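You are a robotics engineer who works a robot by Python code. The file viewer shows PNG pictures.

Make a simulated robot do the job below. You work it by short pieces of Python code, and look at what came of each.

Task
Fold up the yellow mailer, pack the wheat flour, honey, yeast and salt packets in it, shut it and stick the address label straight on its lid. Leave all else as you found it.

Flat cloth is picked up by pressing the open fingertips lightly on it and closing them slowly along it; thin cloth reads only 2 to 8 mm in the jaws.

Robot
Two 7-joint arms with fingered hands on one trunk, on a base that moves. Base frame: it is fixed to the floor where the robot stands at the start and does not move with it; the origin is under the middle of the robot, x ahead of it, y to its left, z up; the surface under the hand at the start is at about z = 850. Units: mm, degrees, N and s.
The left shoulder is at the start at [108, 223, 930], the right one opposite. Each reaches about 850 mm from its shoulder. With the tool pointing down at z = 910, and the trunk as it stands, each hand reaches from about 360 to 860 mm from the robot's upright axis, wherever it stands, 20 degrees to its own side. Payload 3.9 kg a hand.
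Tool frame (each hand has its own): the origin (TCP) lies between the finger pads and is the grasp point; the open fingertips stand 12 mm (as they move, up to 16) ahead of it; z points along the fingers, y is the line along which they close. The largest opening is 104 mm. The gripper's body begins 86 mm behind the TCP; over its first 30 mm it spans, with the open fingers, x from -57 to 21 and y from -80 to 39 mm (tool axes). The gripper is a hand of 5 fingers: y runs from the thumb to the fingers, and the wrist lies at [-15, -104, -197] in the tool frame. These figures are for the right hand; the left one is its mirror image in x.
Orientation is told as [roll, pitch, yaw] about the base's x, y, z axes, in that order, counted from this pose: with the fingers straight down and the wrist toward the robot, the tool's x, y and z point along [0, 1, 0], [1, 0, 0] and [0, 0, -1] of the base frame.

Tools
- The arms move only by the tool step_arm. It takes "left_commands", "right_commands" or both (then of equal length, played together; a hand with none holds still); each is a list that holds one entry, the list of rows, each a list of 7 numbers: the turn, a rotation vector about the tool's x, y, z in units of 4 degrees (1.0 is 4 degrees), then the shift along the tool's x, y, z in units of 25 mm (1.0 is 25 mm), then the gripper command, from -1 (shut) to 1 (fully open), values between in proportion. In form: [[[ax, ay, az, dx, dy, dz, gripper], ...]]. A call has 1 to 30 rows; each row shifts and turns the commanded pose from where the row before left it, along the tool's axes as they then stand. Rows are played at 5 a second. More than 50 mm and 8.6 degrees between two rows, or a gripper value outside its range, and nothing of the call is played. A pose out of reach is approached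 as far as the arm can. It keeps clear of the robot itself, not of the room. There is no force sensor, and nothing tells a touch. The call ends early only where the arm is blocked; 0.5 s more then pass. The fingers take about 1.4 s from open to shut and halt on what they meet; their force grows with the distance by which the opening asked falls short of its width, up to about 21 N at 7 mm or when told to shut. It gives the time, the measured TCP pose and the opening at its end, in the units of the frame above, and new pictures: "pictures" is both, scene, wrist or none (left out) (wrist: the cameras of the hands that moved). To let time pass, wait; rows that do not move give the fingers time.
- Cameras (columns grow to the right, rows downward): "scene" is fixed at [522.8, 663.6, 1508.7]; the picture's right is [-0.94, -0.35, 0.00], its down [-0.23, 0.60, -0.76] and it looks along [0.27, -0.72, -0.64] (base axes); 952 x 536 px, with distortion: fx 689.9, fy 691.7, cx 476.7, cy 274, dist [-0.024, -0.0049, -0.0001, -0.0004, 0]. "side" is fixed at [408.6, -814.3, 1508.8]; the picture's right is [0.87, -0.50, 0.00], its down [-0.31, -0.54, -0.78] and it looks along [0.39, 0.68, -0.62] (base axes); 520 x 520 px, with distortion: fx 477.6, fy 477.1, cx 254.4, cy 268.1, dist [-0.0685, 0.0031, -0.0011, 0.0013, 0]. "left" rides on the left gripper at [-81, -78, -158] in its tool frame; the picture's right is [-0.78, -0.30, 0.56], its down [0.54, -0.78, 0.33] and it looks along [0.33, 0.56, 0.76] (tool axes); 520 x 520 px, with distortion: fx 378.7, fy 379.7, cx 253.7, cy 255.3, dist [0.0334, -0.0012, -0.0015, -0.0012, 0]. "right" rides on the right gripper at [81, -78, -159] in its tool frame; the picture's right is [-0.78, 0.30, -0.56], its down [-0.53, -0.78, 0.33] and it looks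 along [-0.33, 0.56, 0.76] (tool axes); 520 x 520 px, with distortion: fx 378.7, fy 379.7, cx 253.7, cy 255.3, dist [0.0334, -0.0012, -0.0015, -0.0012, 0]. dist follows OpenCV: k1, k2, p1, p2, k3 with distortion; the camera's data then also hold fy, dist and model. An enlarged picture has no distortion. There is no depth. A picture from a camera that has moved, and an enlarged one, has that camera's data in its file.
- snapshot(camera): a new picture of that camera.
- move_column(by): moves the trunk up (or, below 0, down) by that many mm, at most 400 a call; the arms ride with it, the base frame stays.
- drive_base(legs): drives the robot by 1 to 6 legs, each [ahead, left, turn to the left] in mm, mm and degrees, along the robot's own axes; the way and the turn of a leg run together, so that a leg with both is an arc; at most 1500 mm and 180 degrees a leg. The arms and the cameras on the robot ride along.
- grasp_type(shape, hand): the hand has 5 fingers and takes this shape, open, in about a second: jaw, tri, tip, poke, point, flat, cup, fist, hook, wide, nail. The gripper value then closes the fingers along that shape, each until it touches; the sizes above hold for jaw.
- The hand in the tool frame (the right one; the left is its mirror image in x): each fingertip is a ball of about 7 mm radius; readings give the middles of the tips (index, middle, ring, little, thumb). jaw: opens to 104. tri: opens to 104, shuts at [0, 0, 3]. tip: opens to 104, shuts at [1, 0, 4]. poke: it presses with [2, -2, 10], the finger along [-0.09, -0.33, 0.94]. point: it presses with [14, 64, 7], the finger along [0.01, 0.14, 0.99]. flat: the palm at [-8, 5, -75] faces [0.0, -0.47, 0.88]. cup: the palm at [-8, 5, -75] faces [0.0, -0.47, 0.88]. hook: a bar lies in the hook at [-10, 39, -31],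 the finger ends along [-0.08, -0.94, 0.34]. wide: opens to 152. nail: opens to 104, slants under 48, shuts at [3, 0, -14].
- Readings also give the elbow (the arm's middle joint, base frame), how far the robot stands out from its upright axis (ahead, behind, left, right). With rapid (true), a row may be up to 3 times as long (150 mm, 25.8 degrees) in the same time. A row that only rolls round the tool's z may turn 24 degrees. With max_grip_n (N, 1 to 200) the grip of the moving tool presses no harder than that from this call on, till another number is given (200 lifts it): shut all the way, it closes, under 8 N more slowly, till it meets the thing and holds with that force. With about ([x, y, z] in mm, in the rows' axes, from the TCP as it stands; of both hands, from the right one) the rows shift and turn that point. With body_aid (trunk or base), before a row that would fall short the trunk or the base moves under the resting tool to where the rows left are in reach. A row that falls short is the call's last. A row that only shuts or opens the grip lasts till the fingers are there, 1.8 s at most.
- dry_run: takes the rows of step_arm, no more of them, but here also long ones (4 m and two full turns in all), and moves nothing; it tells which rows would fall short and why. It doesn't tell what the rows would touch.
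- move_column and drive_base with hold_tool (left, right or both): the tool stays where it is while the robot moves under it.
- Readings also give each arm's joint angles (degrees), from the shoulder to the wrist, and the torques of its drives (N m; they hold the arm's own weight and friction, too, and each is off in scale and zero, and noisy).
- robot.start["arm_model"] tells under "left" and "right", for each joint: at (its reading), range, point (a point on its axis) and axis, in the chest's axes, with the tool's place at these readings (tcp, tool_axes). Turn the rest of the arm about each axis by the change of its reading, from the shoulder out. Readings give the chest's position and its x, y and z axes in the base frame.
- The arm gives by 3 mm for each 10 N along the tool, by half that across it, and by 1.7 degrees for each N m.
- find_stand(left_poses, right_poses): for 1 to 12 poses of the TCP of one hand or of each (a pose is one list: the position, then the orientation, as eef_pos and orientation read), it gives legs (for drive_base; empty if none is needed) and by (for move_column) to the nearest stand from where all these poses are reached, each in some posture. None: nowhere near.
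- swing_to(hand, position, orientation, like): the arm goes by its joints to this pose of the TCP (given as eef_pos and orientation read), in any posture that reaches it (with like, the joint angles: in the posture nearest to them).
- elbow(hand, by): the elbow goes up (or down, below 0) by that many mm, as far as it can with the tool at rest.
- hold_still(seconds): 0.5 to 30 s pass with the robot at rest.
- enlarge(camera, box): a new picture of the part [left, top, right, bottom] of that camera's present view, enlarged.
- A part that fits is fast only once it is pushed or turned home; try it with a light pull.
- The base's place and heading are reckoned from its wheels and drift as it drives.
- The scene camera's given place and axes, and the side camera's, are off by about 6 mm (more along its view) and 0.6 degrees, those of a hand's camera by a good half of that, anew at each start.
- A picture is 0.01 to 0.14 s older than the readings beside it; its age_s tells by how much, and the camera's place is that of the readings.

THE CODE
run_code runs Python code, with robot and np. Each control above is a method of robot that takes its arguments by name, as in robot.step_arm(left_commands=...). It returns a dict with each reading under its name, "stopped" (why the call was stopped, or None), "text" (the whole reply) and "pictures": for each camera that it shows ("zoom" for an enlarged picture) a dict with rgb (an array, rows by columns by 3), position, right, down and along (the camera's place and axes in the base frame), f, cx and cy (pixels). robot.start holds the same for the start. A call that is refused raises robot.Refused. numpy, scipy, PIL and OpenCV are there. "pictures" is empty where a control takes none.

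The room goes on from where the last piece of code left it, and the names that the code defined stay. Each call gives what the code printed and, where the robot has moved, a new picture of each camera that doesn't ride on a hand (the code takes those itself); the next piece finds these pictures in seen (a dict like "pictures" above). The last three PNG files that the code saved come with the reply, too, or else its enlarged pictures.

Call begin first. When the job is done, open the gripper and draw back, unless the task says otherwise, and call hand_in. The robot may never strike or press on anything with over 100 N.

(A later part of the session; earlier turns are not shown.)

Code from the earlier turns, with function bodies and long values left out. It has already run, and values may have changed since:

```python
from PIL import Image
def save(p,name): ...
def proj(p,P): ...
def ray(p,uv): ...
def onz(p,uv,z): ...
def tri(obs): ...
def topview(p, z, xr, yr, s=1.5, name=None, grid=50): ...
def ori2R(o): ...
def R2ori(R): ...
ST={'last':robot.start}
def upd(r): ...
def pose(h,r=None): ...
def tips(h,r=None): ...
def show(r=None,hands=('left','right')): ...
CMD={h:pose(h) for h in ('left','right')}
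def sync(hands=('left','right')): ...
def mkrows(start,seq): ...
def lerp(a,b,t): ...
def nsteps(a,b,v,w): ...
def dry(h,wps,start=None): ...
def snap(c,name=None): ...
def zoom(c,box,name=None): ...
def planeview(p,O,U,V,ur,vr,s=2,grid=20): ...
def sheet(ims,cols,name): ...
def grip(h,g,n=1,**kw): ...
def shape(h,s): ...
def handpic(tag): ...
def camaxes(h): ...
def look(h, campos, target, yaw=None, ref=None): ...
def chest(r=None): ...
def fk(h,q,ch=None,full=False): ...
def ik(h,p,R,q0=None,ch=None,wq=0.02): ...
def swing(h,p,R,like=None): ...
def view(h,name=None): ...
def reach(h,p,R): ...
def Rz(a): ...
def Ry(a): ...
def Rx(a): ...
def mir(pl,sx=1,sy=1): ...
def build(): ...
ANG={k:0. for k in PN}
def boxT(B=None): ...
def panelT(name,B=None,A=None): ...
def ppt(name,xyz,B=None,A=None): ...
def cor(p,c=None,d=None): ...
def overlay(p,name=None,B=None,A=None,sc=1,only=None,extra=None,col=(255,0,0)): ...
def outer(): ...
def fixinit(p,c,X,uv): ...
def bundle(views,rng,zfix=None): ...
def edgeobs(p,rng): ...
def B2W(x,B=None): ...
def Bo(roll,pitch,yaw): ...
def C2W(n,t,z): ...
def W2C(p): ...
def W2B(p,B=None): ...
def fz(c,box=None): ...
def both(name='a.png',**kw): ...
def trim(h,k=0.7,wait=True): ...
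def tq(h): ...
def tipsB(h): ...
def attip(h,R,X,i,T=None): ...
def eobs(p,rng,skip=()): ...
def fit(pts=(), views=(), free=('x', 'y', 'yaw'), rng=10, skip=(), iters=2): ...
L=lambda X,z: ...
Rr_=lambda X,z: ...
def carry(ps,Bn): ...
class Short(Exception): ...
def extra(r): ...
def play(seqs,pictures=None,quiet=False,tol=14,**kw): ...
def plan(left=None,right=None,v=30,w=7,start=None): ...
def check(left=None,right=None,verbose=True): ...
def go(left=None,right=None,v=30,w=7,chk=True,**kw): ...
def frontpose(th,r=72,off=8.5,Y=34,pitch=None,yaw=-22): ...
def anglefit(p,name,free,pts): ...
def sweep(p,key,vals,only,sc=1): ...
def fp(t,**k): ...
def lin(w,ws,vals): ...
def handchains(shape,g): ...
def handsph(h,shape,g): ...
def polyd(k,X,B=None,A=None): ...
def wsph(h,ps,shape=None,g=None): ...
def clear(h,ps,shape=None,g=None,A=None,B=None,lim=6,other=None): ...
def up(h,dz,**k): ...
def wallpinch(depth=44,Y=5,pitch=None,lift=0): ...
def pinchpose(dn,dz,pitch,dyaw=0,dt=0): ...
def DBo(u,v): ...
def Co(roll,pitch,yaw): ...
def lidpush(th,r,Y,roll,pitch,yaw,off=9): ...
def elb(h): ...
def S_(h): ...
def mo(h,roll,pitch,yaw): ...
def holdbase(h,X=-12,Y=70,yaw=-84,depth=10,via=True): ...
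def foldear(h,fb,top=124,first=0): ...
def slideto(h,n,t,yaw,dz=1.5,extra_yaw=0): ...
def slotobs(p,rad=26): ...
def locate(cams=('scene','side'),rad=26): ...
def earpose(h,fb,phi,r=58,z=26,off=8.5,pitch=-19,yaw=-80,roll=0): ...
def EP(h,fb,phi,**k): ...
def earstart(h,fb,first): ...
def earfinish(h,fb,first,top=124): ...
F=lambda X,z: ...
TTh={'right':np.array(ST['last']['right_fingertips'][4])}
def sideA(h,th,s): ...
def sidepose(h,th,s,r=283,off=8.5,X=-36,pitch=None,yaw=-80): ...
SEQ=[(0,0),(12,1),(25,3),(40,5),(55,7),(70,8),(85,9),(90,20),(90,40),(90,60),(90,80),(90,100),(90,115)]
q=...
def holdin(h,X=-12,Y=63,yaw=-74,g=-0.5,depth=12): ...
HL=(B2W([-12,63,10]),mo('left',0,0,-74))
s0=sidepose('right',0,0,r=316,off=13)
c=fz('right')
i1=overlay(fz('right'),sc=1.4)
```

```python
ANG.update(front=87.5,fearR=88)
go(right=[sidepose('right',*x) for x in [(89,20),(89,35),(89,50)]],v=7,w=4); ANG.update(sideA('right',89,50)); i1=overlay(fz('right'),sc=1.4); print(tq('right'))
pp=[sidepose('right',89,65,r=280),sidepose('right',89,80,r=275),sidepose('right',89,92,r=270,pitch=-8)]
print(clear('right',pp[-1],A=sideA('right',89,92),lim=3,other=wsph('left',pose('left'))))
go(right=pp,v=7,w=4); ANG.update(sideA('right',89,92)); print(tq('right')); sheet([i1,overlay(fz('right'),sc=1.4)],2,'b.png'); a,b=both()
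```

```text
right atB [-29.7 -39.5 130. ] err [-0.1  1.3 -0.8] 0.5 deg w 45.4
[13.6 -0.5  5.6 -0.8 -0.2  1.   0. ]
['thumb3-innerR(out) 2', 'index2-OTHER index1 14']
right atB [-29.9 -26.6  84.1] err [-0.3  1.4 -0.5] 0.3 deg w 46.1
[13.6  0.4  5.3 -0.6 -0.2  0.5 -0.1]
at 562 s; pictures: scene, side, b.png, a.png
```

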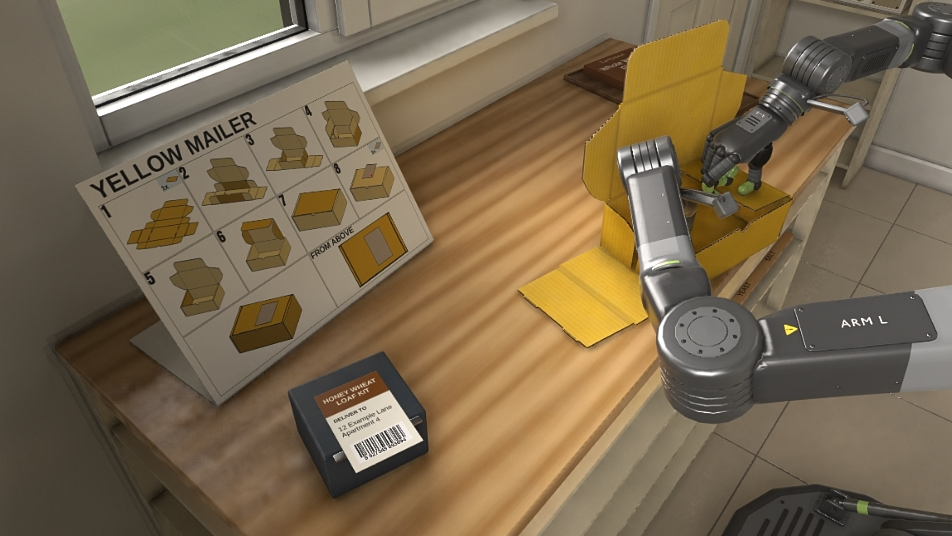

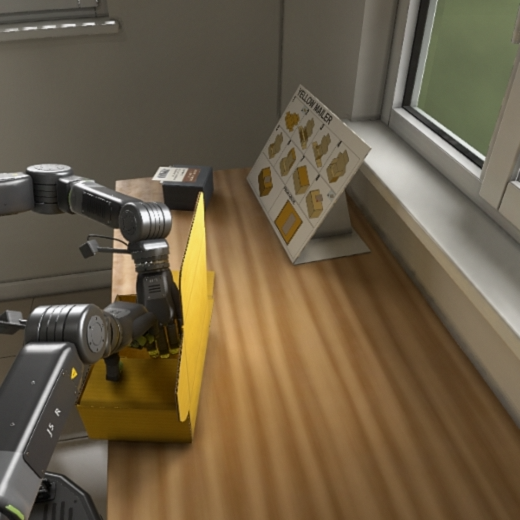

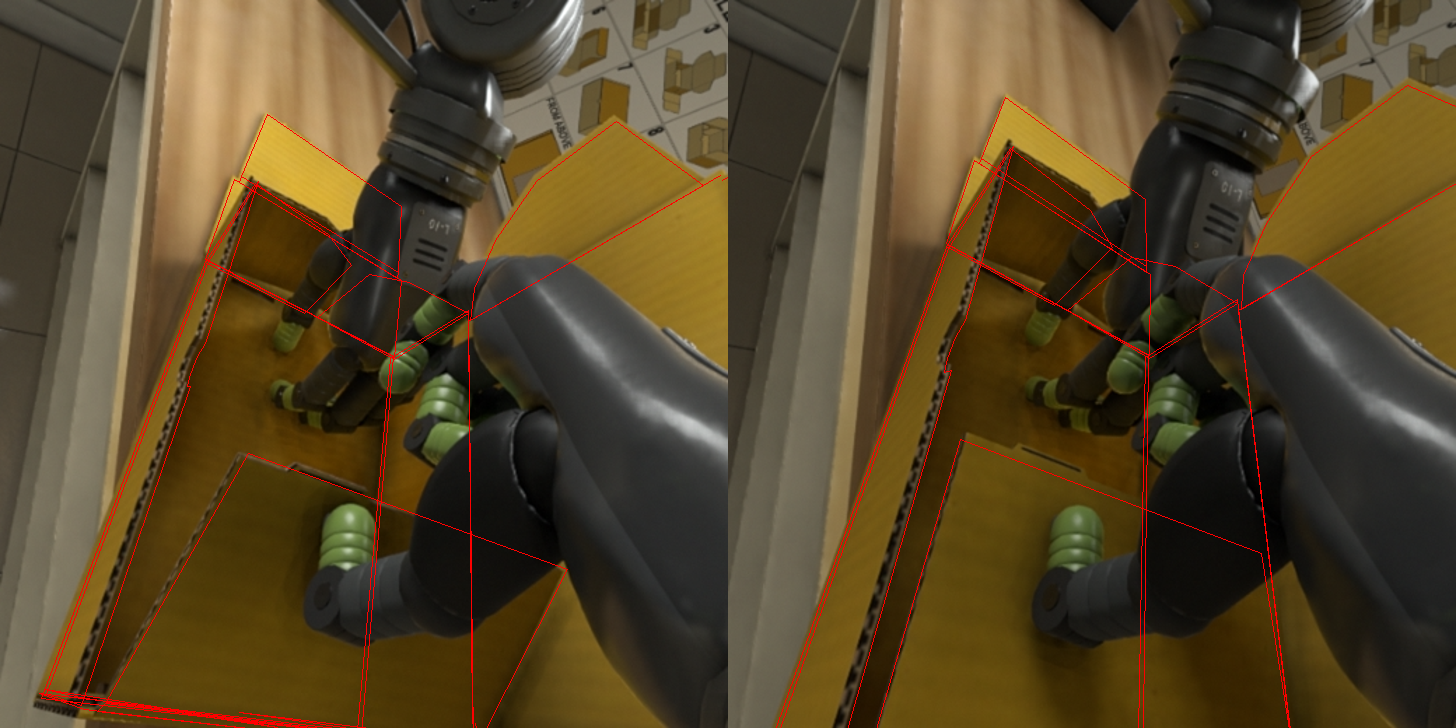

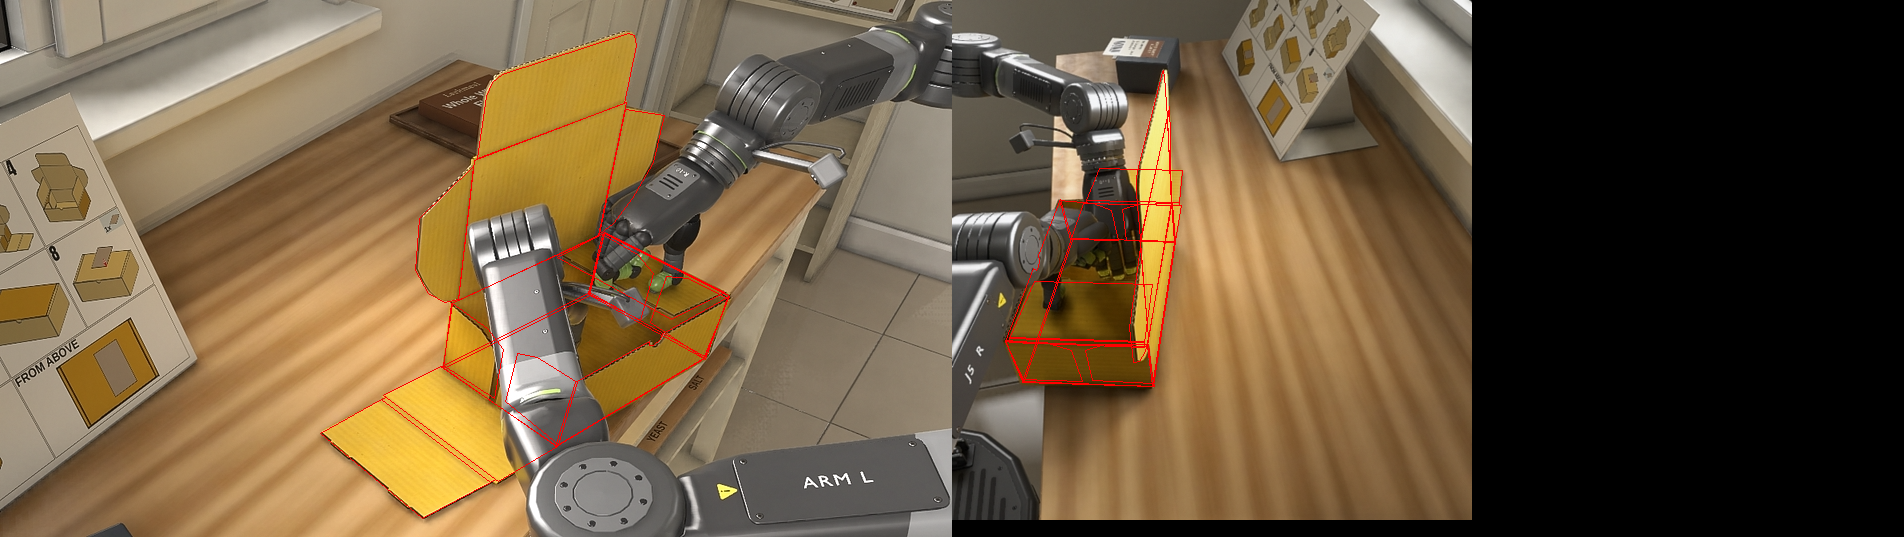

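```python
go(right=[sidepose('right',85,70,r=278),sidepose('right',75,55,r=283),attip('right',CMD['right'][1],B2W([-36,-100,195]),4,TTh['right'])],v=10)
ANG.update(sideA('right',57,50)); c=fz('right'); overlay(c,'b.png',sc=1.6); a,b=both()
```

```text
right atB [-29.9 -67.1 186.6] err [-0.3  1.6  0. ] 0.4 deg w 44.9
at 565 s; pictures: scene, side, b.png, a.png
```

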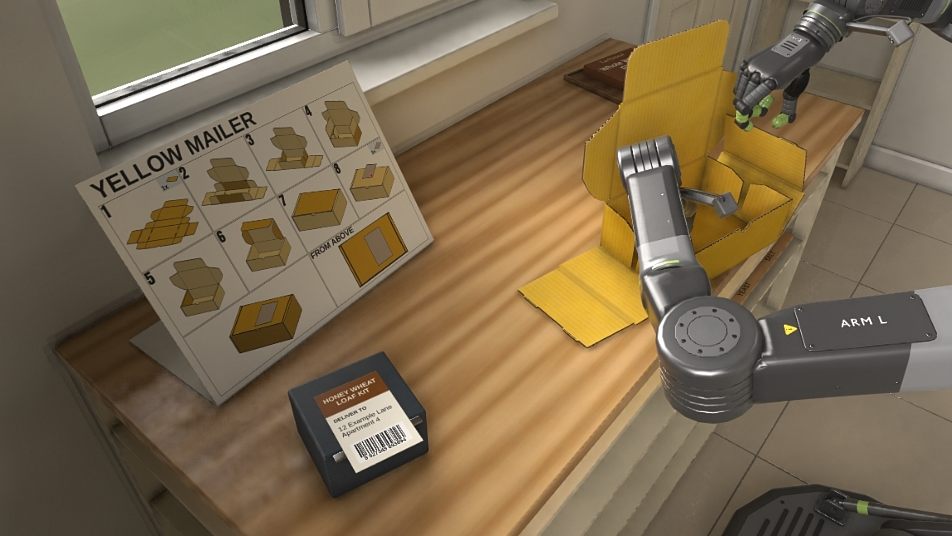

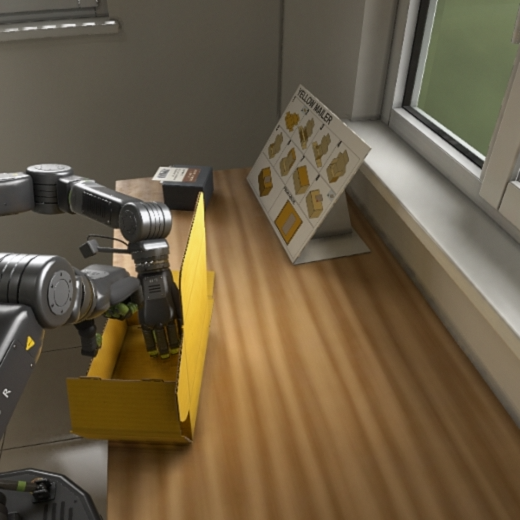

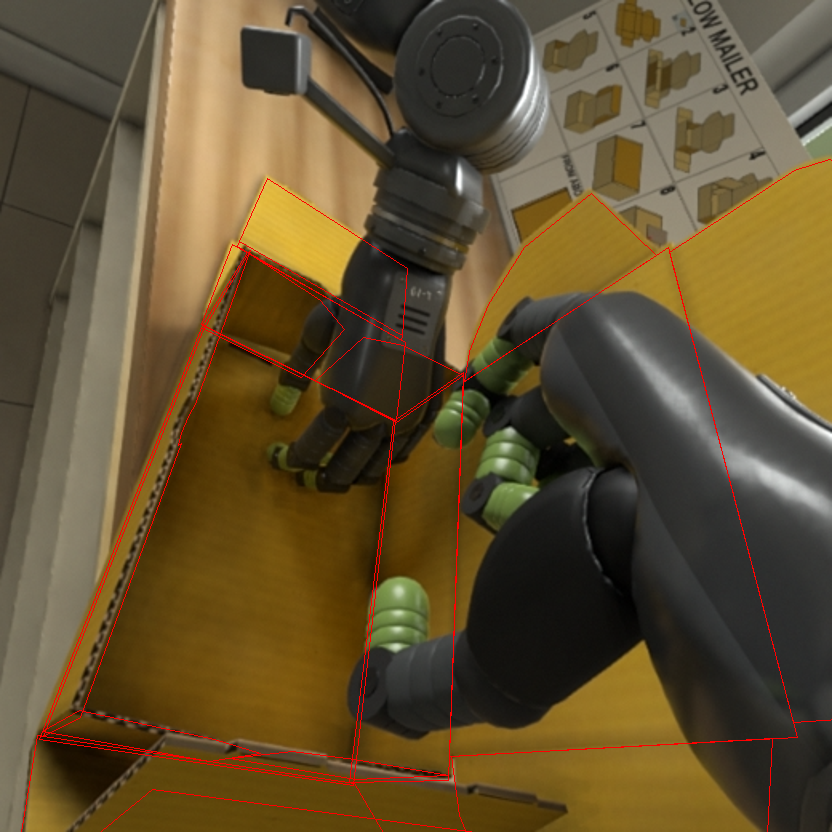

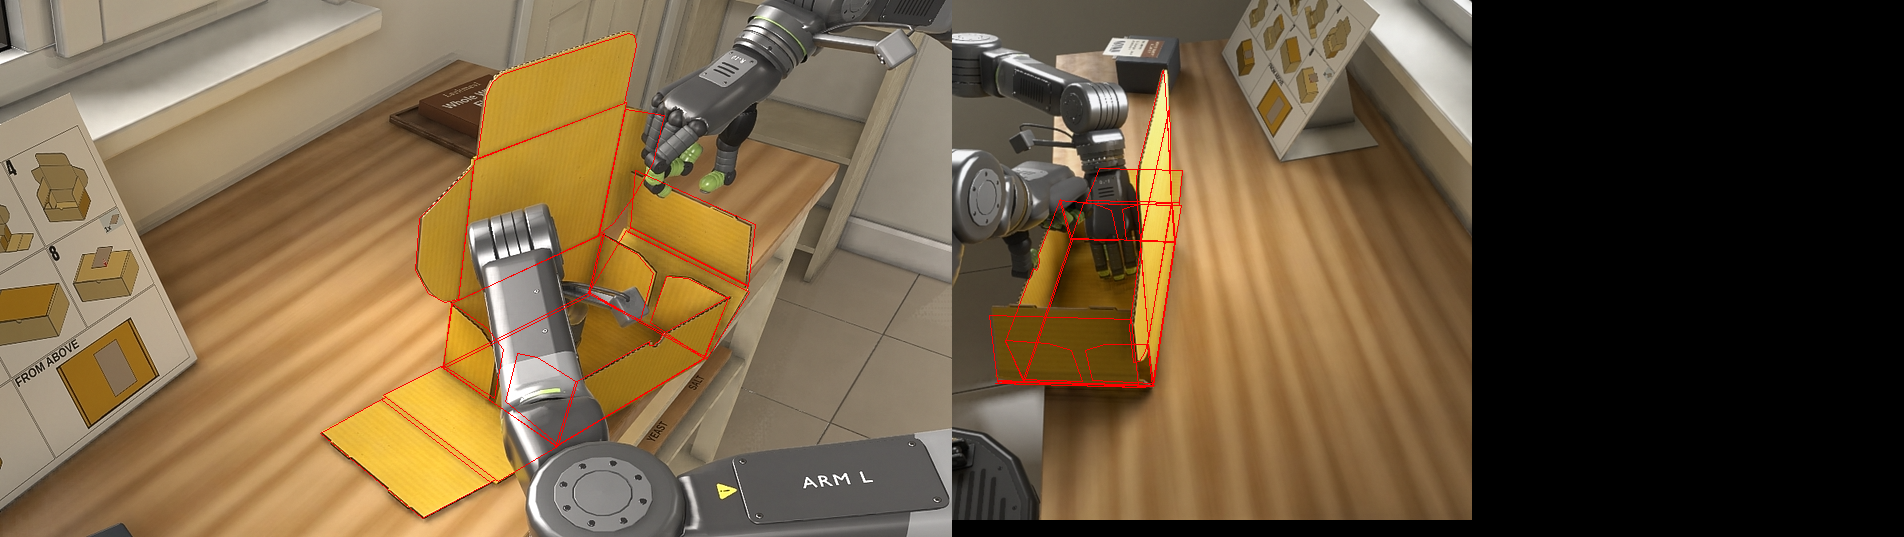

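```python
ANG.update(sideA('right',57,59))
def sqpose(h,th,s,r,pitch=None,tz=None,X=-14,yaw=-88,tu=-8.5,extra=0):
    sg=S_(h); A=sideA(h,th,s); F=W2B(ppt('inner'+('L' if h=='left' else 'R'),(0,sg*(210.8+r),-1.5-8.5),None,A)); F=np.array([121.8-sg*F[1]-extra,F[2]])
    if tz is None:
        d=118.; e=np.array([np.cos(np.radians(-pitch)),np.sin(np.radians(-pitch))]); T=F-e*d
    else:
        T=np.array([tu,tz]); d=np.linalg.norm(F-T); e=(F-T)/d; pitch=-np.degrees(np.arctan2(e[1],e[0]))
    R=mo(h,0,pitch,yaw); M=(F+T)/2; p=B2W([X,sg*(121.8-M[0]),M[1]])-R[:,2]*3.3
    return (p,R,float(np.clip((d-15)/52-1,-1,1))),A
SQ1=[(50,55,68,-35),(57,59,68,-35),(70,62,68,-33),(82,68,68,-30),(89,78,66,-26),(89,88,64,-22)]
SQ2=[(89,95,63,60),(89,108,62,58),(89,120,61,54),(89,133,60,49),(89,146,59,42),(89,158,58,35),(89,168,57,31),(90,175,56,29),(90,180,56,28)]
q=None
for x in SQ1:
    ps,A=sqpose('right',*x[:3],pitch=x[3]); q,e1,_=ik('right',*ps[:2],q0=q); print(x,q,round(e1,1),clear('right',ps,'jaw',ps[2],A=A,lim=3,other=wsph('left',pose('left'))))
for x in SQ2:
    ps,A=sqpose('right',*x[:3],tz=x[3]); q,e1,_=ik('right',*ps[:2],q0=q); print(x,'g %.2f'%ps[2],q,round(e1,1),clear('right',ps,'jaw',ps[2],A=A,lim=2,other=wsph('left',pose('left'))))
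```

```text
(50, 55, 68, -35) [ 61.   80.4 -62.5 112.8 150.2 -43.7 -75.8] 0.0 ['index3-innerR(out) 0', 'middle3-innerR(out) 0']
(57, 59, 68, -35) [ 55.   76.5 -54.1 113.9 142.9 -42.4 -68.3] 0.0 ['index3-innerR(out) 0', 'middle3-innerR(out) 0']
(70, 62, 68, -33) [ 57.2  70.4 -53.4 115.3 130.4 -41.1 -55.4] 0.0 ['index3-innerR(out) 0', 'middle3-innerR(out) -0']
(82, 68, 68, -30) [ 61.   64.4 -56.5 115.5 118.5 -40.8 -44.1] 0.0 ['index3-innerR(out) 0', 'middle3-innerR(out) -0']
(89, 78, 66, -26) [ 63.8  60.5 -59.6 115.1 109.8 -42.3 -36.3] 0.0 ['index3-innerR(out) 0', 'middle3-innerR(out) -1']
(89, 88, 64, -22) [ 65.8  59.1 -61.1 114.9 105.3 -45.3 -31.8] 0.0 ['index3-innerR(out) 0', 'middle3-innerR(out) -1']
(89, 95, 63, 60) g 0.27 [ 67.   56.  -62.1 114.3 101.6 -45.6 -28. ] 0.0 ['thumb3-fearR(out) -1', 'thumb3-sideR(out) -1', 'index3-innerR(out) -1', 'middle3-innerR(out) -1']
(89, 108, 62, 58) g 0.17 [ 72.1  52.6 -65.3 113.4  95.5 -53.3 -20.4] 0.0 ['thumb3-fearR(out) -1', 'thumb3-sideR(out) -1', 'index3-innerR(out) -1', 'middle3-innerR(out) -1']
(89, 120, 61, 54) g 0.07 [ 75.1  50.  -67.7 112.3  92.3 -58.7 -16.6] 0.0 ['thumb3-fearR(out) -1', 'thumb3-sideR(out) -1', 'index3-innerR(out) -1', 'middle3-innerR(out) -1', 'ring3-innerR(out) 2']
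(89, 133, 60, 49) g -0.07 [ 77.7  47.5 -70.2 111.1  90.  -63.6 -13.8] 0.0 ['thumb3-fearR(out) -0', 'thumb3-sideR(out) -0', 'index3-innerR(out) -1', 'middle3-innerR(out) -1', 'ring3-innerR(out) 1']
(89, 146, 59, 42) g -0.25 [ 78.6  46.5 -71.8 110.5  88.8 -65.9 -12.9] 0.0 ['thumb3-fearR(out) -1', 'thumb3-sideR(out) -0', 'index3-innerR(out) -1', 'middle3-innerR(out) -1', 'ring3-innerR(out) 1']
(89, 158, 58, 35) g -0.44 [ 78.4  46.9 -72.6 110.5  88.4 -65.9 -13.2] 0.0 ['thumb3-fearR(out) -1', 'thumb3-sideR(out) -1', 'index3-innerR(out) -1', 'middle3-innerR(out) -2', 'ring3-innerR(out) -0']
(89, 168, 57, 31) g -0.62 [ 78.6  47.  -73.3 110.5  88.2 -66.5 -13.2] 0.0 ['thumb3-fearR(out) -1', 'thumb3-sideR(out) -1', 'index3-innerR(out) -1', 'middle3-innerR(out) -2', 'ring3-innerR(out) -1']
(90, 175, 56, 29) g -0.74 [ 78.9  47.1 -73.8 110.4  88.1 -66.9 -13.2] 0.0 ['thumb3-fearR(out) -1', 'thumb3-sideR(out) -0', 'index2-innerR(out) 2', 'index3-innerR(out) -1', 'middle3-innerR(out) -2', 'ring3-innerR(out) -2']
(90, 180, 56, 28) g -0.83 [ 79.8  46.6 -74.7 110.1  87.9 -68.2 -12.6] 0.0 ['thumb3-fearR(out) -1', 'thumb3-sideR(out) -0', 'index2-innerR(out) 1', 'index3-innerR(out) -1', 'little3-innerR(out) 1', 'middle3-innerR(out) -2', 'ring3-innerR(out) -2']
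at 565 s; pictures: none, as the robot has not moved
```

```python
def squeeze1(h):
    s0=sqpose(h,*SQ1[0][:3],pitch=SQ1[0][3])[0]; out=boxT()[0]@[0,S_(h),0]
    go(**{h:(CMD[h][0]+out*120+[0,0,15],None)}); shape(h,'jaw')
    go(**{h:[(s0[0]+out*25+[0,0,50],s0[1]),(s0[0]+out*12+[0,0,6],s0[1])]}); trim(h)
    go(**{h:[sqpose(h,*x[:3],pitch=x[3])[0] for x in SQ1]},v=8,w=4)
    go(**{h:[sqpose(h,*SQ2[0][:3],tz=SQ2[0][3],tu=-10.5)[0]]},v=5,w=4)
    ANG.update(sideA(h,89,95)); print(tipsB(h))
squeeze1('right'); c=fz('right'); overlay(c,'b.png',sc=1.5); a,b=both()
```

```text
right atB [ -31.  -188.9  202.5] err [-1.5 -0.2  0.9] 0.3 deg w 44.9
right atB [ -12.8 -228.4  112.1] err [1.2 0.6 1.3] 0.2 deg w 94.7
right atB [ -14.9 -110.7   79.2] err [-0.8  0.6  0.7] 0.3 deg w 94.7
right atB [-14.5 -94.6  76.4] err [-0.5  0.2 -1.5] 0.2 deg w 64.1
[[ -20.   -57.2   86.5]
 [  -1.5  -54.4   89.3]
 [  14.1  -57.4   90.8]
 [  29.   -60.8  103.4]
 [ -16.  -129.6   59.8]]
at 578 s; pictures: scene, side, b.png, a.png
```

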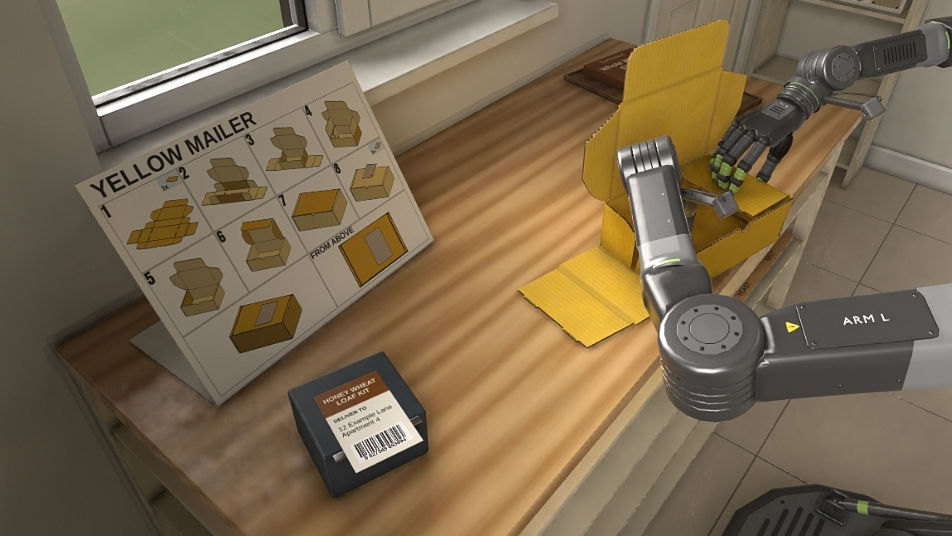

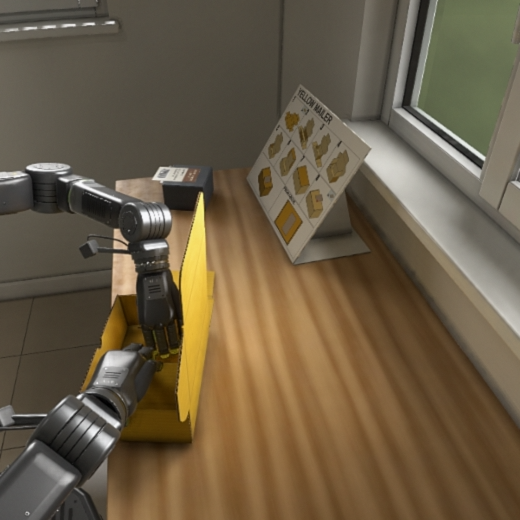

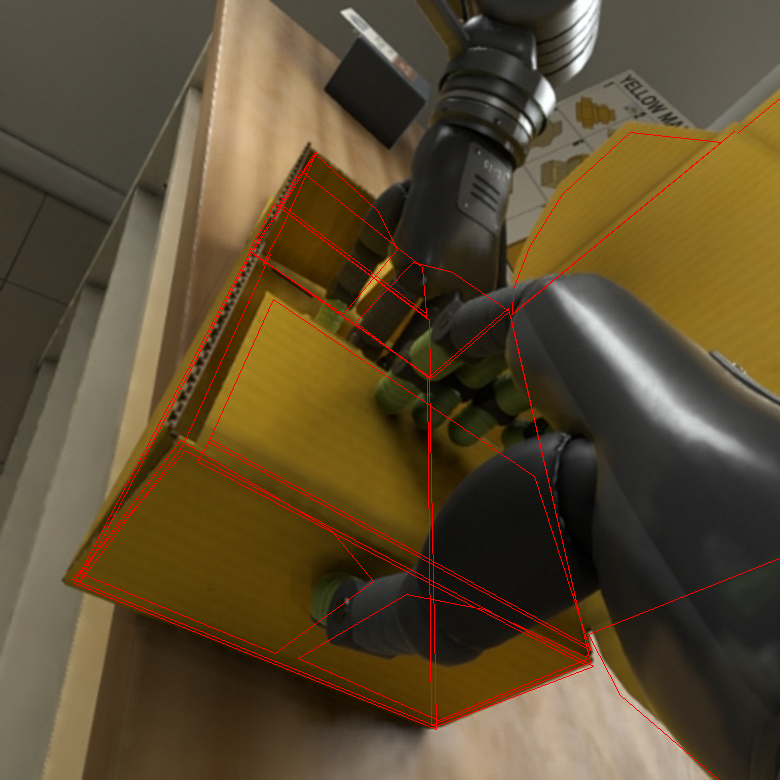

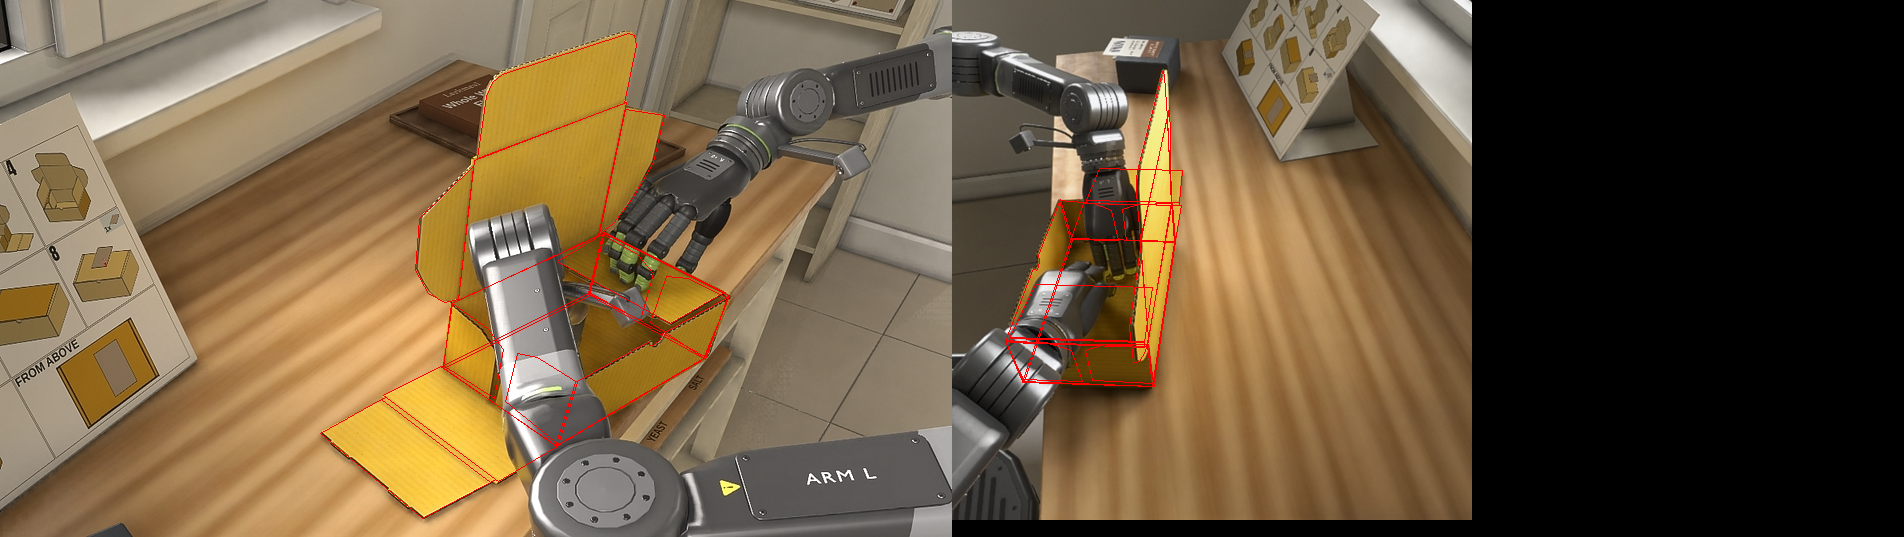

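```python
def sq(h,xs,extra=0,tu=-10.5):
    wp=[sqpose(h,*x[:3],tz=x[3],tu=tu,extra=extra)[0] for x in xs]
    r=go(**{h:wp},v=9,w=6); ANG.update(sideA(h,*xs[-1][:2])); print(tipsB(h)[[0,1,2,4]].ravel(),tq(h)); return r
sq('right',SQ2[1:4]); i1=overlay(fz('right'),sc=1.4)
sq('right',SQ2[4:6]); sheet([i1,overlay(fz('right'),sc=1.4)],2,'b.png'); save(fz('left'),'c.png')
```

```text
right atB [-14.7 -99.8  54.1] err [-0.7 -0.1  1.4] 0.1 deg w 49.2
[ -19.4  -69.6   52.2   -3.1  -68.7   50.4   13.7  -72.6   54.5  -16.  -131.6   50.8] [13.3 -1.2  4.9 -0.7 -0.1  0.6  0. ]
right atB [ -13.  -110.2   37.5] err [ 1.  -1.   0.6] 0.4 deg w 33.4
[ -18.6  -90.6   33.1   -1.   -89.6   33.8   15.8  -88.7   36.4  -13.7 -130.2   37.8] [12.3 -3.   5.1 -0.2  0.2  1.6  0.1]
at 581 s; pictures: scene, side, b.png, c.png
```

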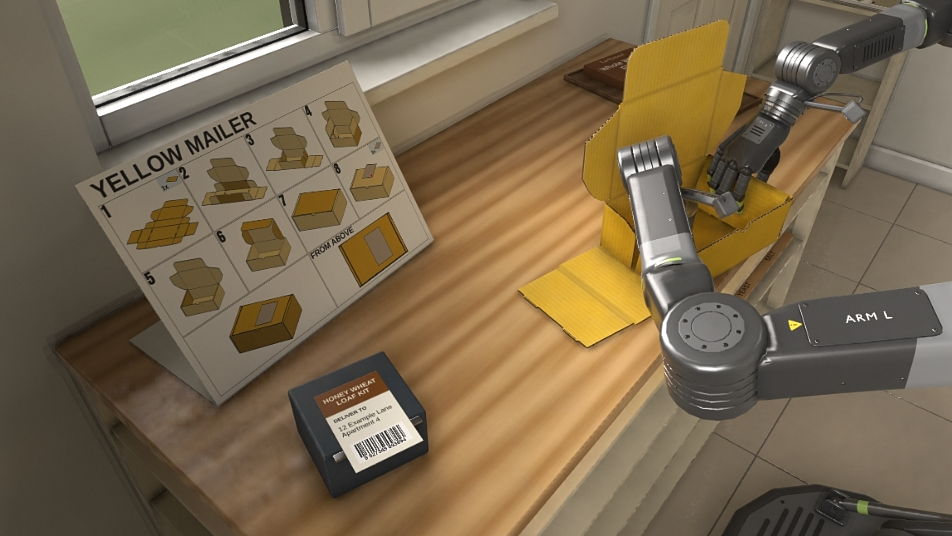

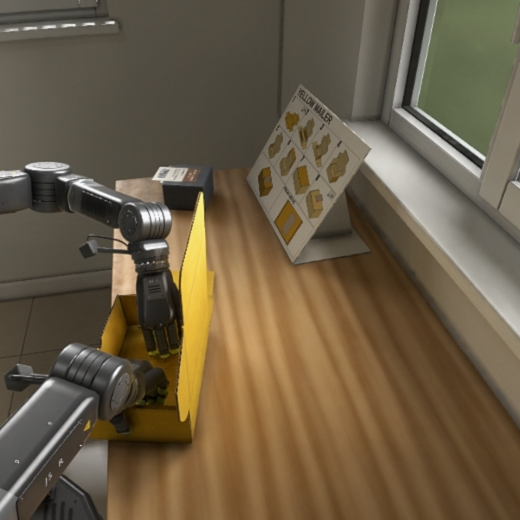

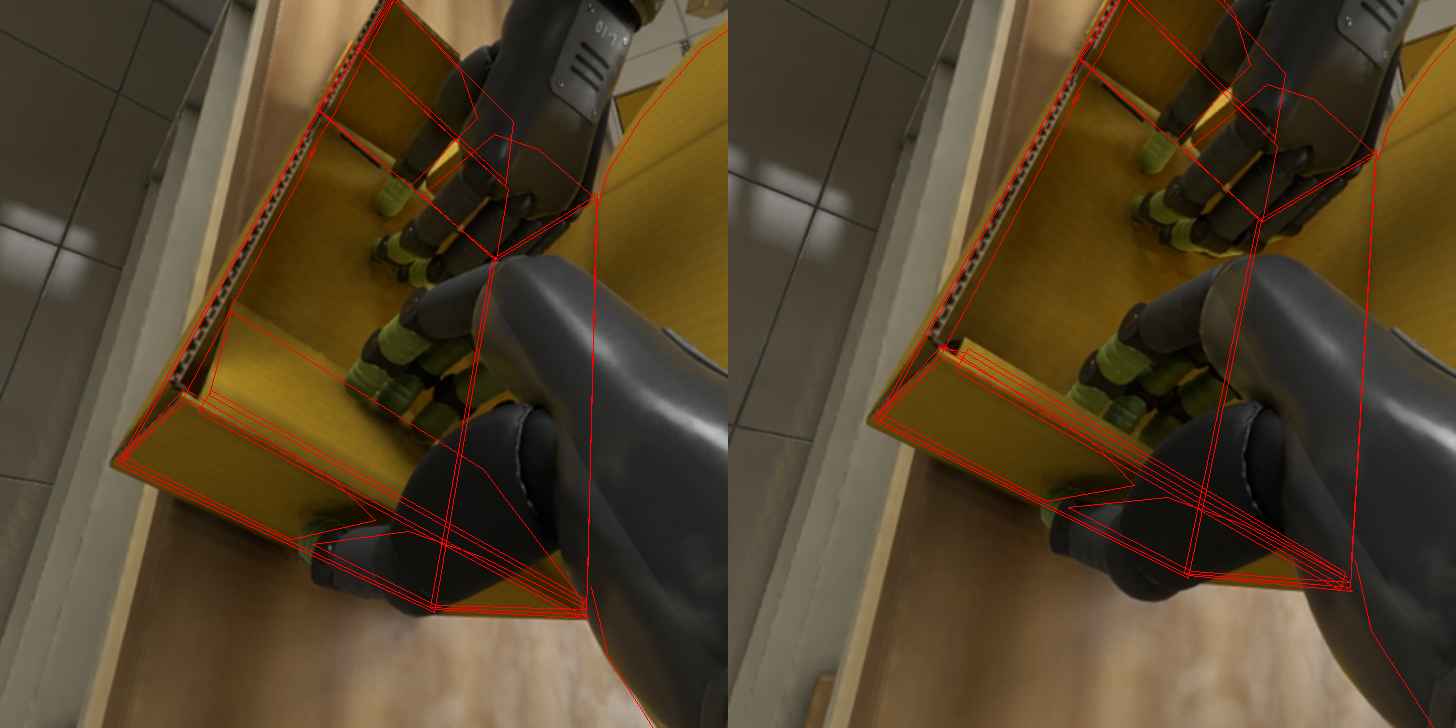

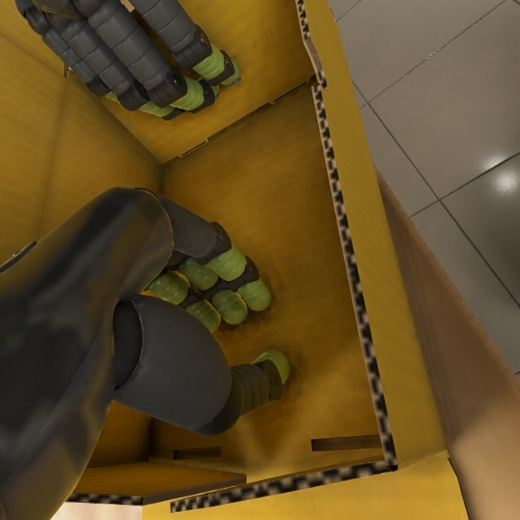

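```python
sq('right',SQ2[6:],tu=-10.5); i1=overlay(fz('left',[130,20,350,240]),only=('innerR','base'),sc=1.4)
r=grip('right',-1,n=3); print(r['right_width'],tipsB('right')[[0,1,2,4]].ravel(),tq('right'))
sheet([i1,Image.fromarray(fz('left',[130,20,350,240])['rgb']).resize((728,728))],2,'b.png'); overlay(fz('right'),'c.png',sc=1.4);
```

```text
right atB [ -13.  -113.9   37.4] err [1.  5.3 7.6] 1.0 deg w 26.4
[ -18.6  -97.9   32.8   -1.5  -95.1   33.6   14.8  -97.3   35.9  -13.8 -130.7   38.2] [ 6.9 -0.8 -0.8 -1.2 -0.6 -1.6 -0.1]
26.4 [ -18.5  -98.1   32.9   -1.4  -95.3   33.6   14.9  -97.5   35.9  -13.7 -130.9   38.2] [ 7.6 -0.4 -1.  -1.  -0.6 -1.4 -0.1]
at 584 s; pictures: scene, side, b.png, c.png
```

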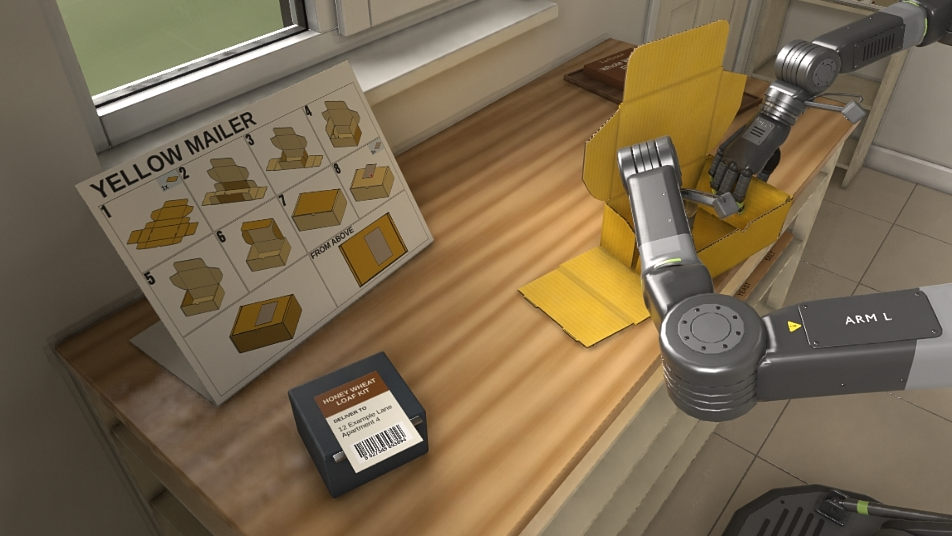

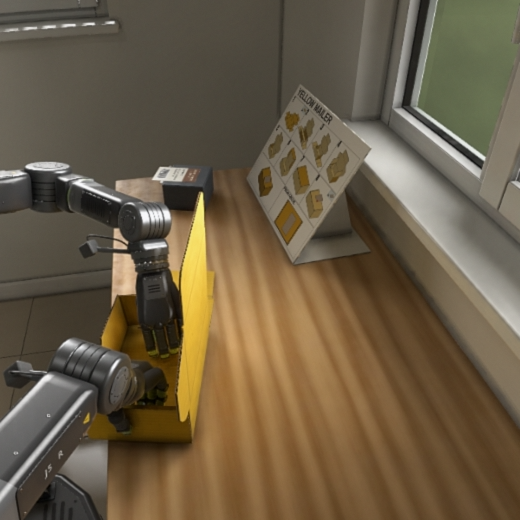

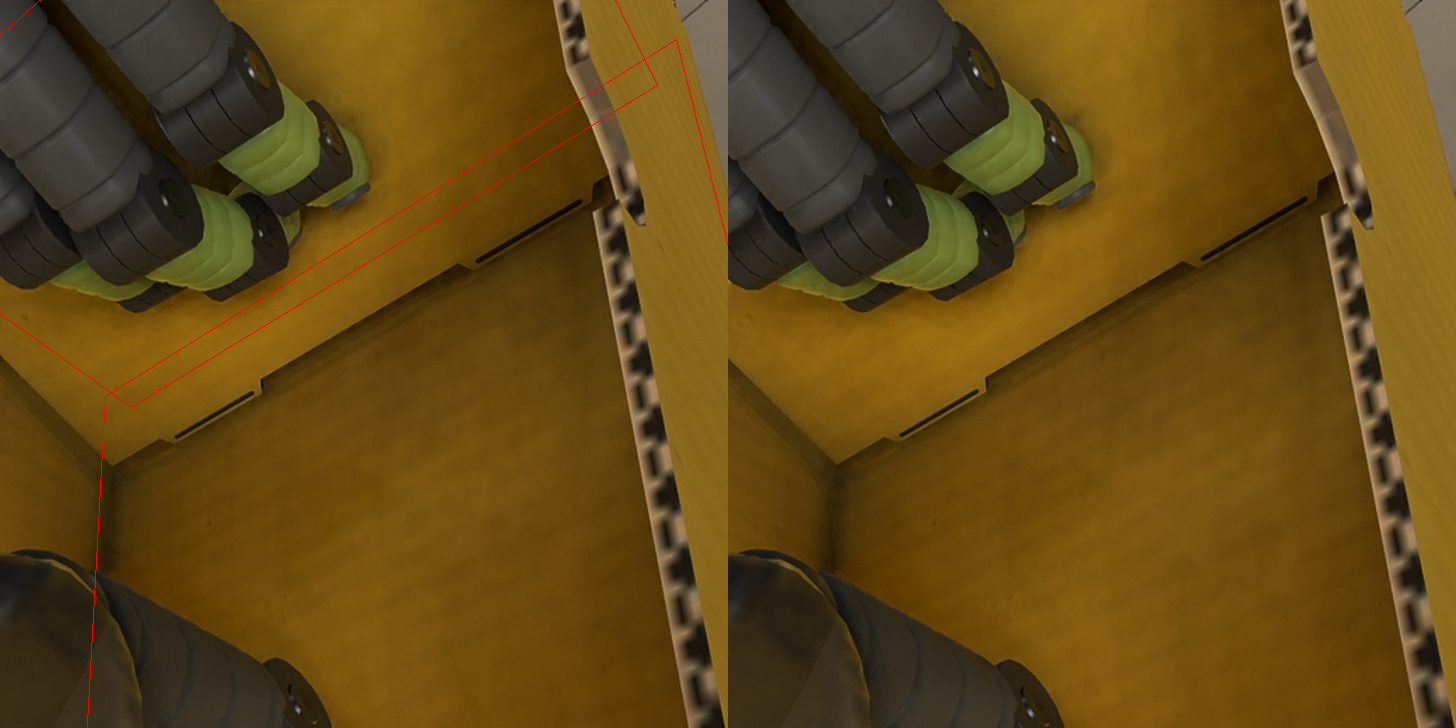

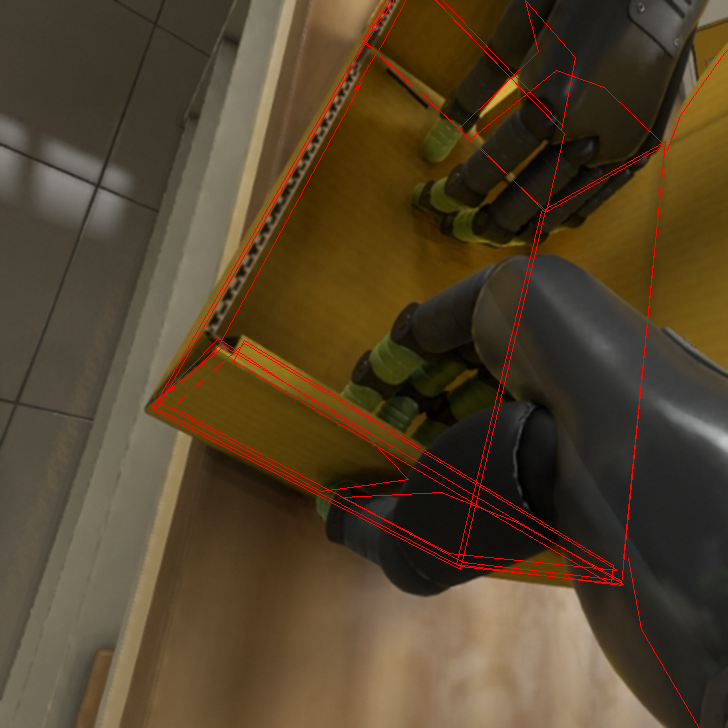

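```python
def st(h='right'):
    r=ST['last']; print(' w',r[h+'_width'],tipsB(h)[[0,1,2,4]].ravel(),tq(h))
def look_tabs(cam='left',box=[130,20,350,240]): return Image.fromarray(fz(cam,box)['rgb'])
Rb=boxT()[0]; ims=[]
go(right=(CMD['right'][0]+Rb@[0,2,7],None),v=3); st(); ims.append(look_tabs())
go(right=(CMD['right'][0]+Rb@[0,0,3],None),v=3); st(); ims.append(look_tabs())
grip('right',-0.4); r=grip('right',-1); st(); ims.append(look_tabs())
sheet(ims,3,'a.png')
```

```text
right atB [ -14.3 -114.6   38.9] err [-0.3  2.6  2.1] 0.3 deg w 24.1
 w 24.1 [ -19.   -97.8   34.6   -3.9  -95.8   32.9   13.1  -98.1   38.3  -14.4 -130.9   38.9] [11.3 -0.8  2.9 -1.2 -0.2 -0.5 -0.1]
right atB [ -13.9 -114.7   39.8] err [0.1 2.5 0. ] 0.3 deg w 22.1
 w 22.1 [ -19.5  -98.4   34.3   -3.6  -97.    34.5   13.6  -97.6   38.7  -14.  -131.    39.8] [13.6  0.4  4.6 -1.  -0.2 -0.2  0. ]
 w 22.5 [ -19.1  -98.5   32.3   -2.1  -97.8   33.2   13.4  -98.2   35.7  -14.6 -130.5   37.6] [13.9 -1.2  6.2 -0.6  0.1  1.   0.1]
at 589 s; pictures: scene, side, a.png
```

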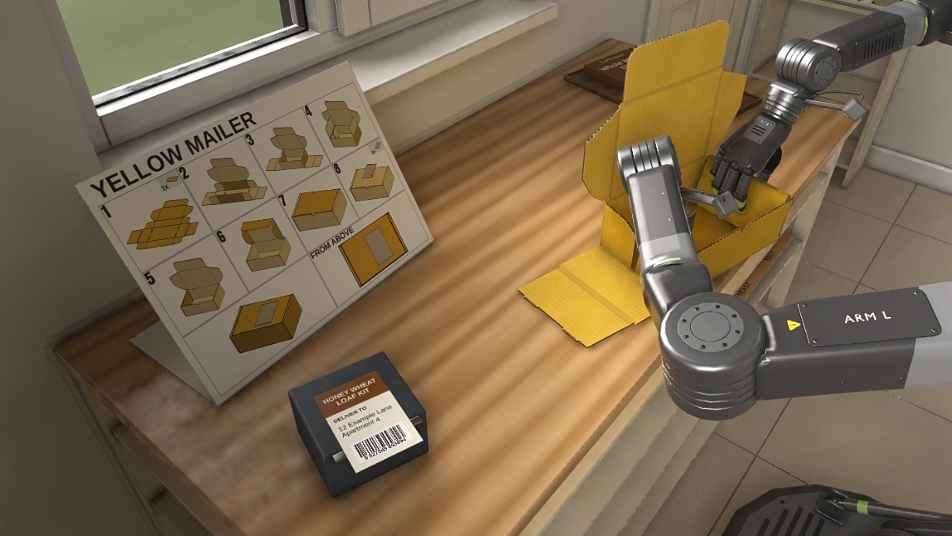

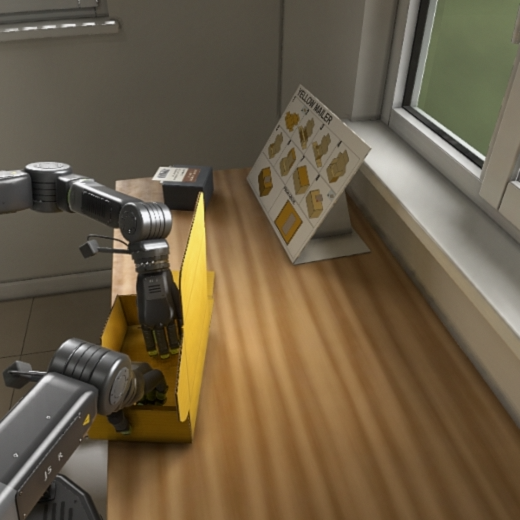

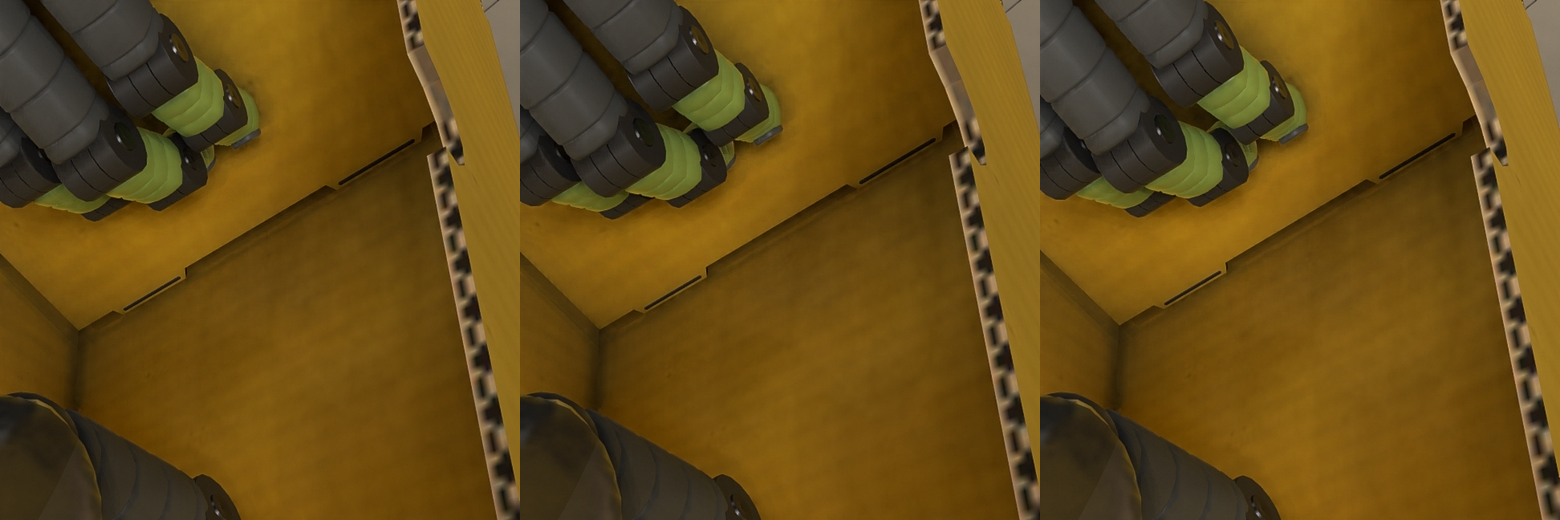

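```python
save(fz('left',[165,115,225,175]),'a.png'); save(fz('right',[130,215,210,295]),'b.png'); save(fz('side',[60,390,200,460]),'c.png')
```

```text
at 589 s; pictures: a.png, b.png, c.png
```

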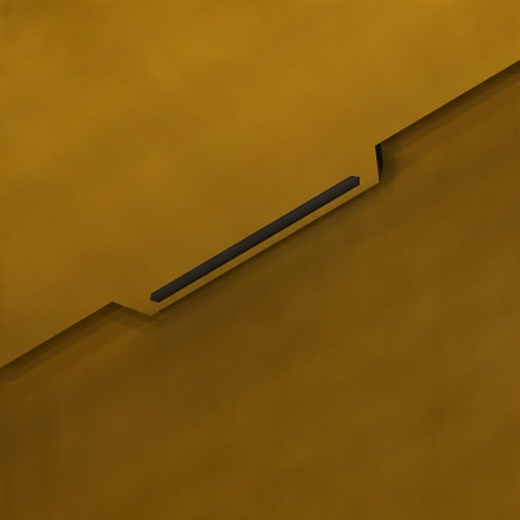

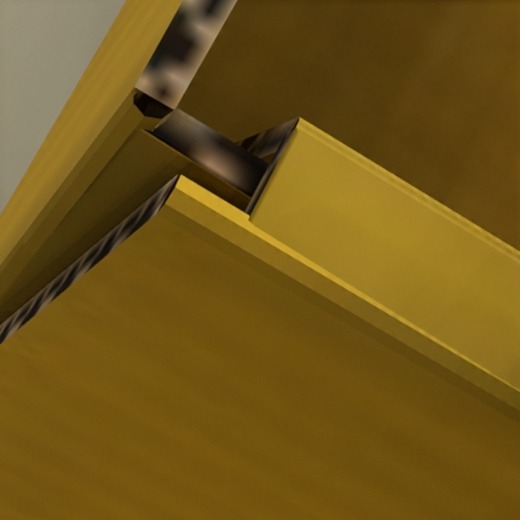

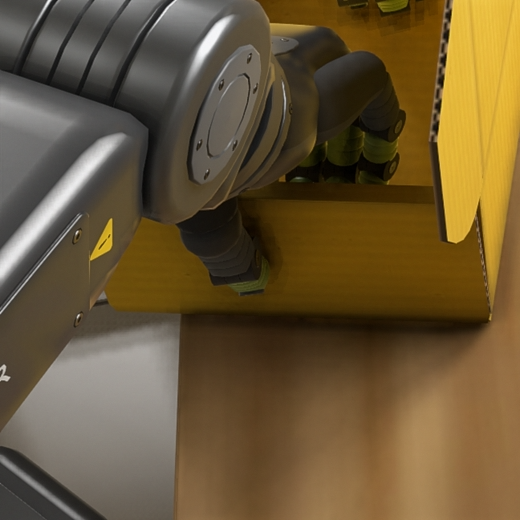

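```python
grip('right',-0.35)
R=mo('right',0,-2,-90)
go(right=(B2W([-14,-114,24]),R),v=4); st()
r=grip('right',-1,max_grip_n=200); upd(robot.hold_still(seconds=1.5)); st(); ims=[look_tabs()]
go(right=(B2W([-14,-119,25]),R),v=2); st(); ims.append(look_tabs())
go(right=(B2W([-14,-123,27]),R),v=2); st(); ims.append(look_tabs())
sheet(ims,3,'a.png'); print(tipsB('left')[[0,4]])
```

```text
right atB [ -13.5 -113.6   22.2] err [ 0.5  0.4 -1.8] 0.3 deg w 33.1
 w 33.1 [ -20.3  -90.7   19.    -2.1  -90.3   20.    13.5  -89.4   23.7  -12.9 -131.9   19.5] [13.1 -0.9  5.2 -0.5 -0.1  0.4  0. ]
 w 22.7 [ -20.3  -97.8   20.3   -3.7  -97.1   21.4   13.9  -98.3   22.7  -13.8 -130.7   20. ] [13.4 -1.7  6.2 -0.1  0.2  1.2  0.1]
right atB [ -14.9 -119.4   23.3] err [-0.9 -0.4 -1.7] 0.2 deg w 18.6
 w 18.6 [ -20.3 -102.2   20.9   -3.9 -101.1   19.6   12.  -101.9   24.8  -15.7 -131.4   21.6] [14.5 -0.   6.9 -0.5  0.2  1.   0. ]
right atB [ -16.  -122.4   23.8] err [-2.   0.6 -3.2] 0.2 deg w 14.2
 w 14.2 [ -22.2 -108.6   21.3   -5.5 -107.2   20.3    9.9 -107.3   24.6  -15.3 -129.9   22.4] [15.7  0.1  7.2 -0.5  0.2  0.8  0.1]
[[-12.6  44.    9.8]
 [-16.9  80.   10.5]]
at 598 s; pictures: scene, side, a.png
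```

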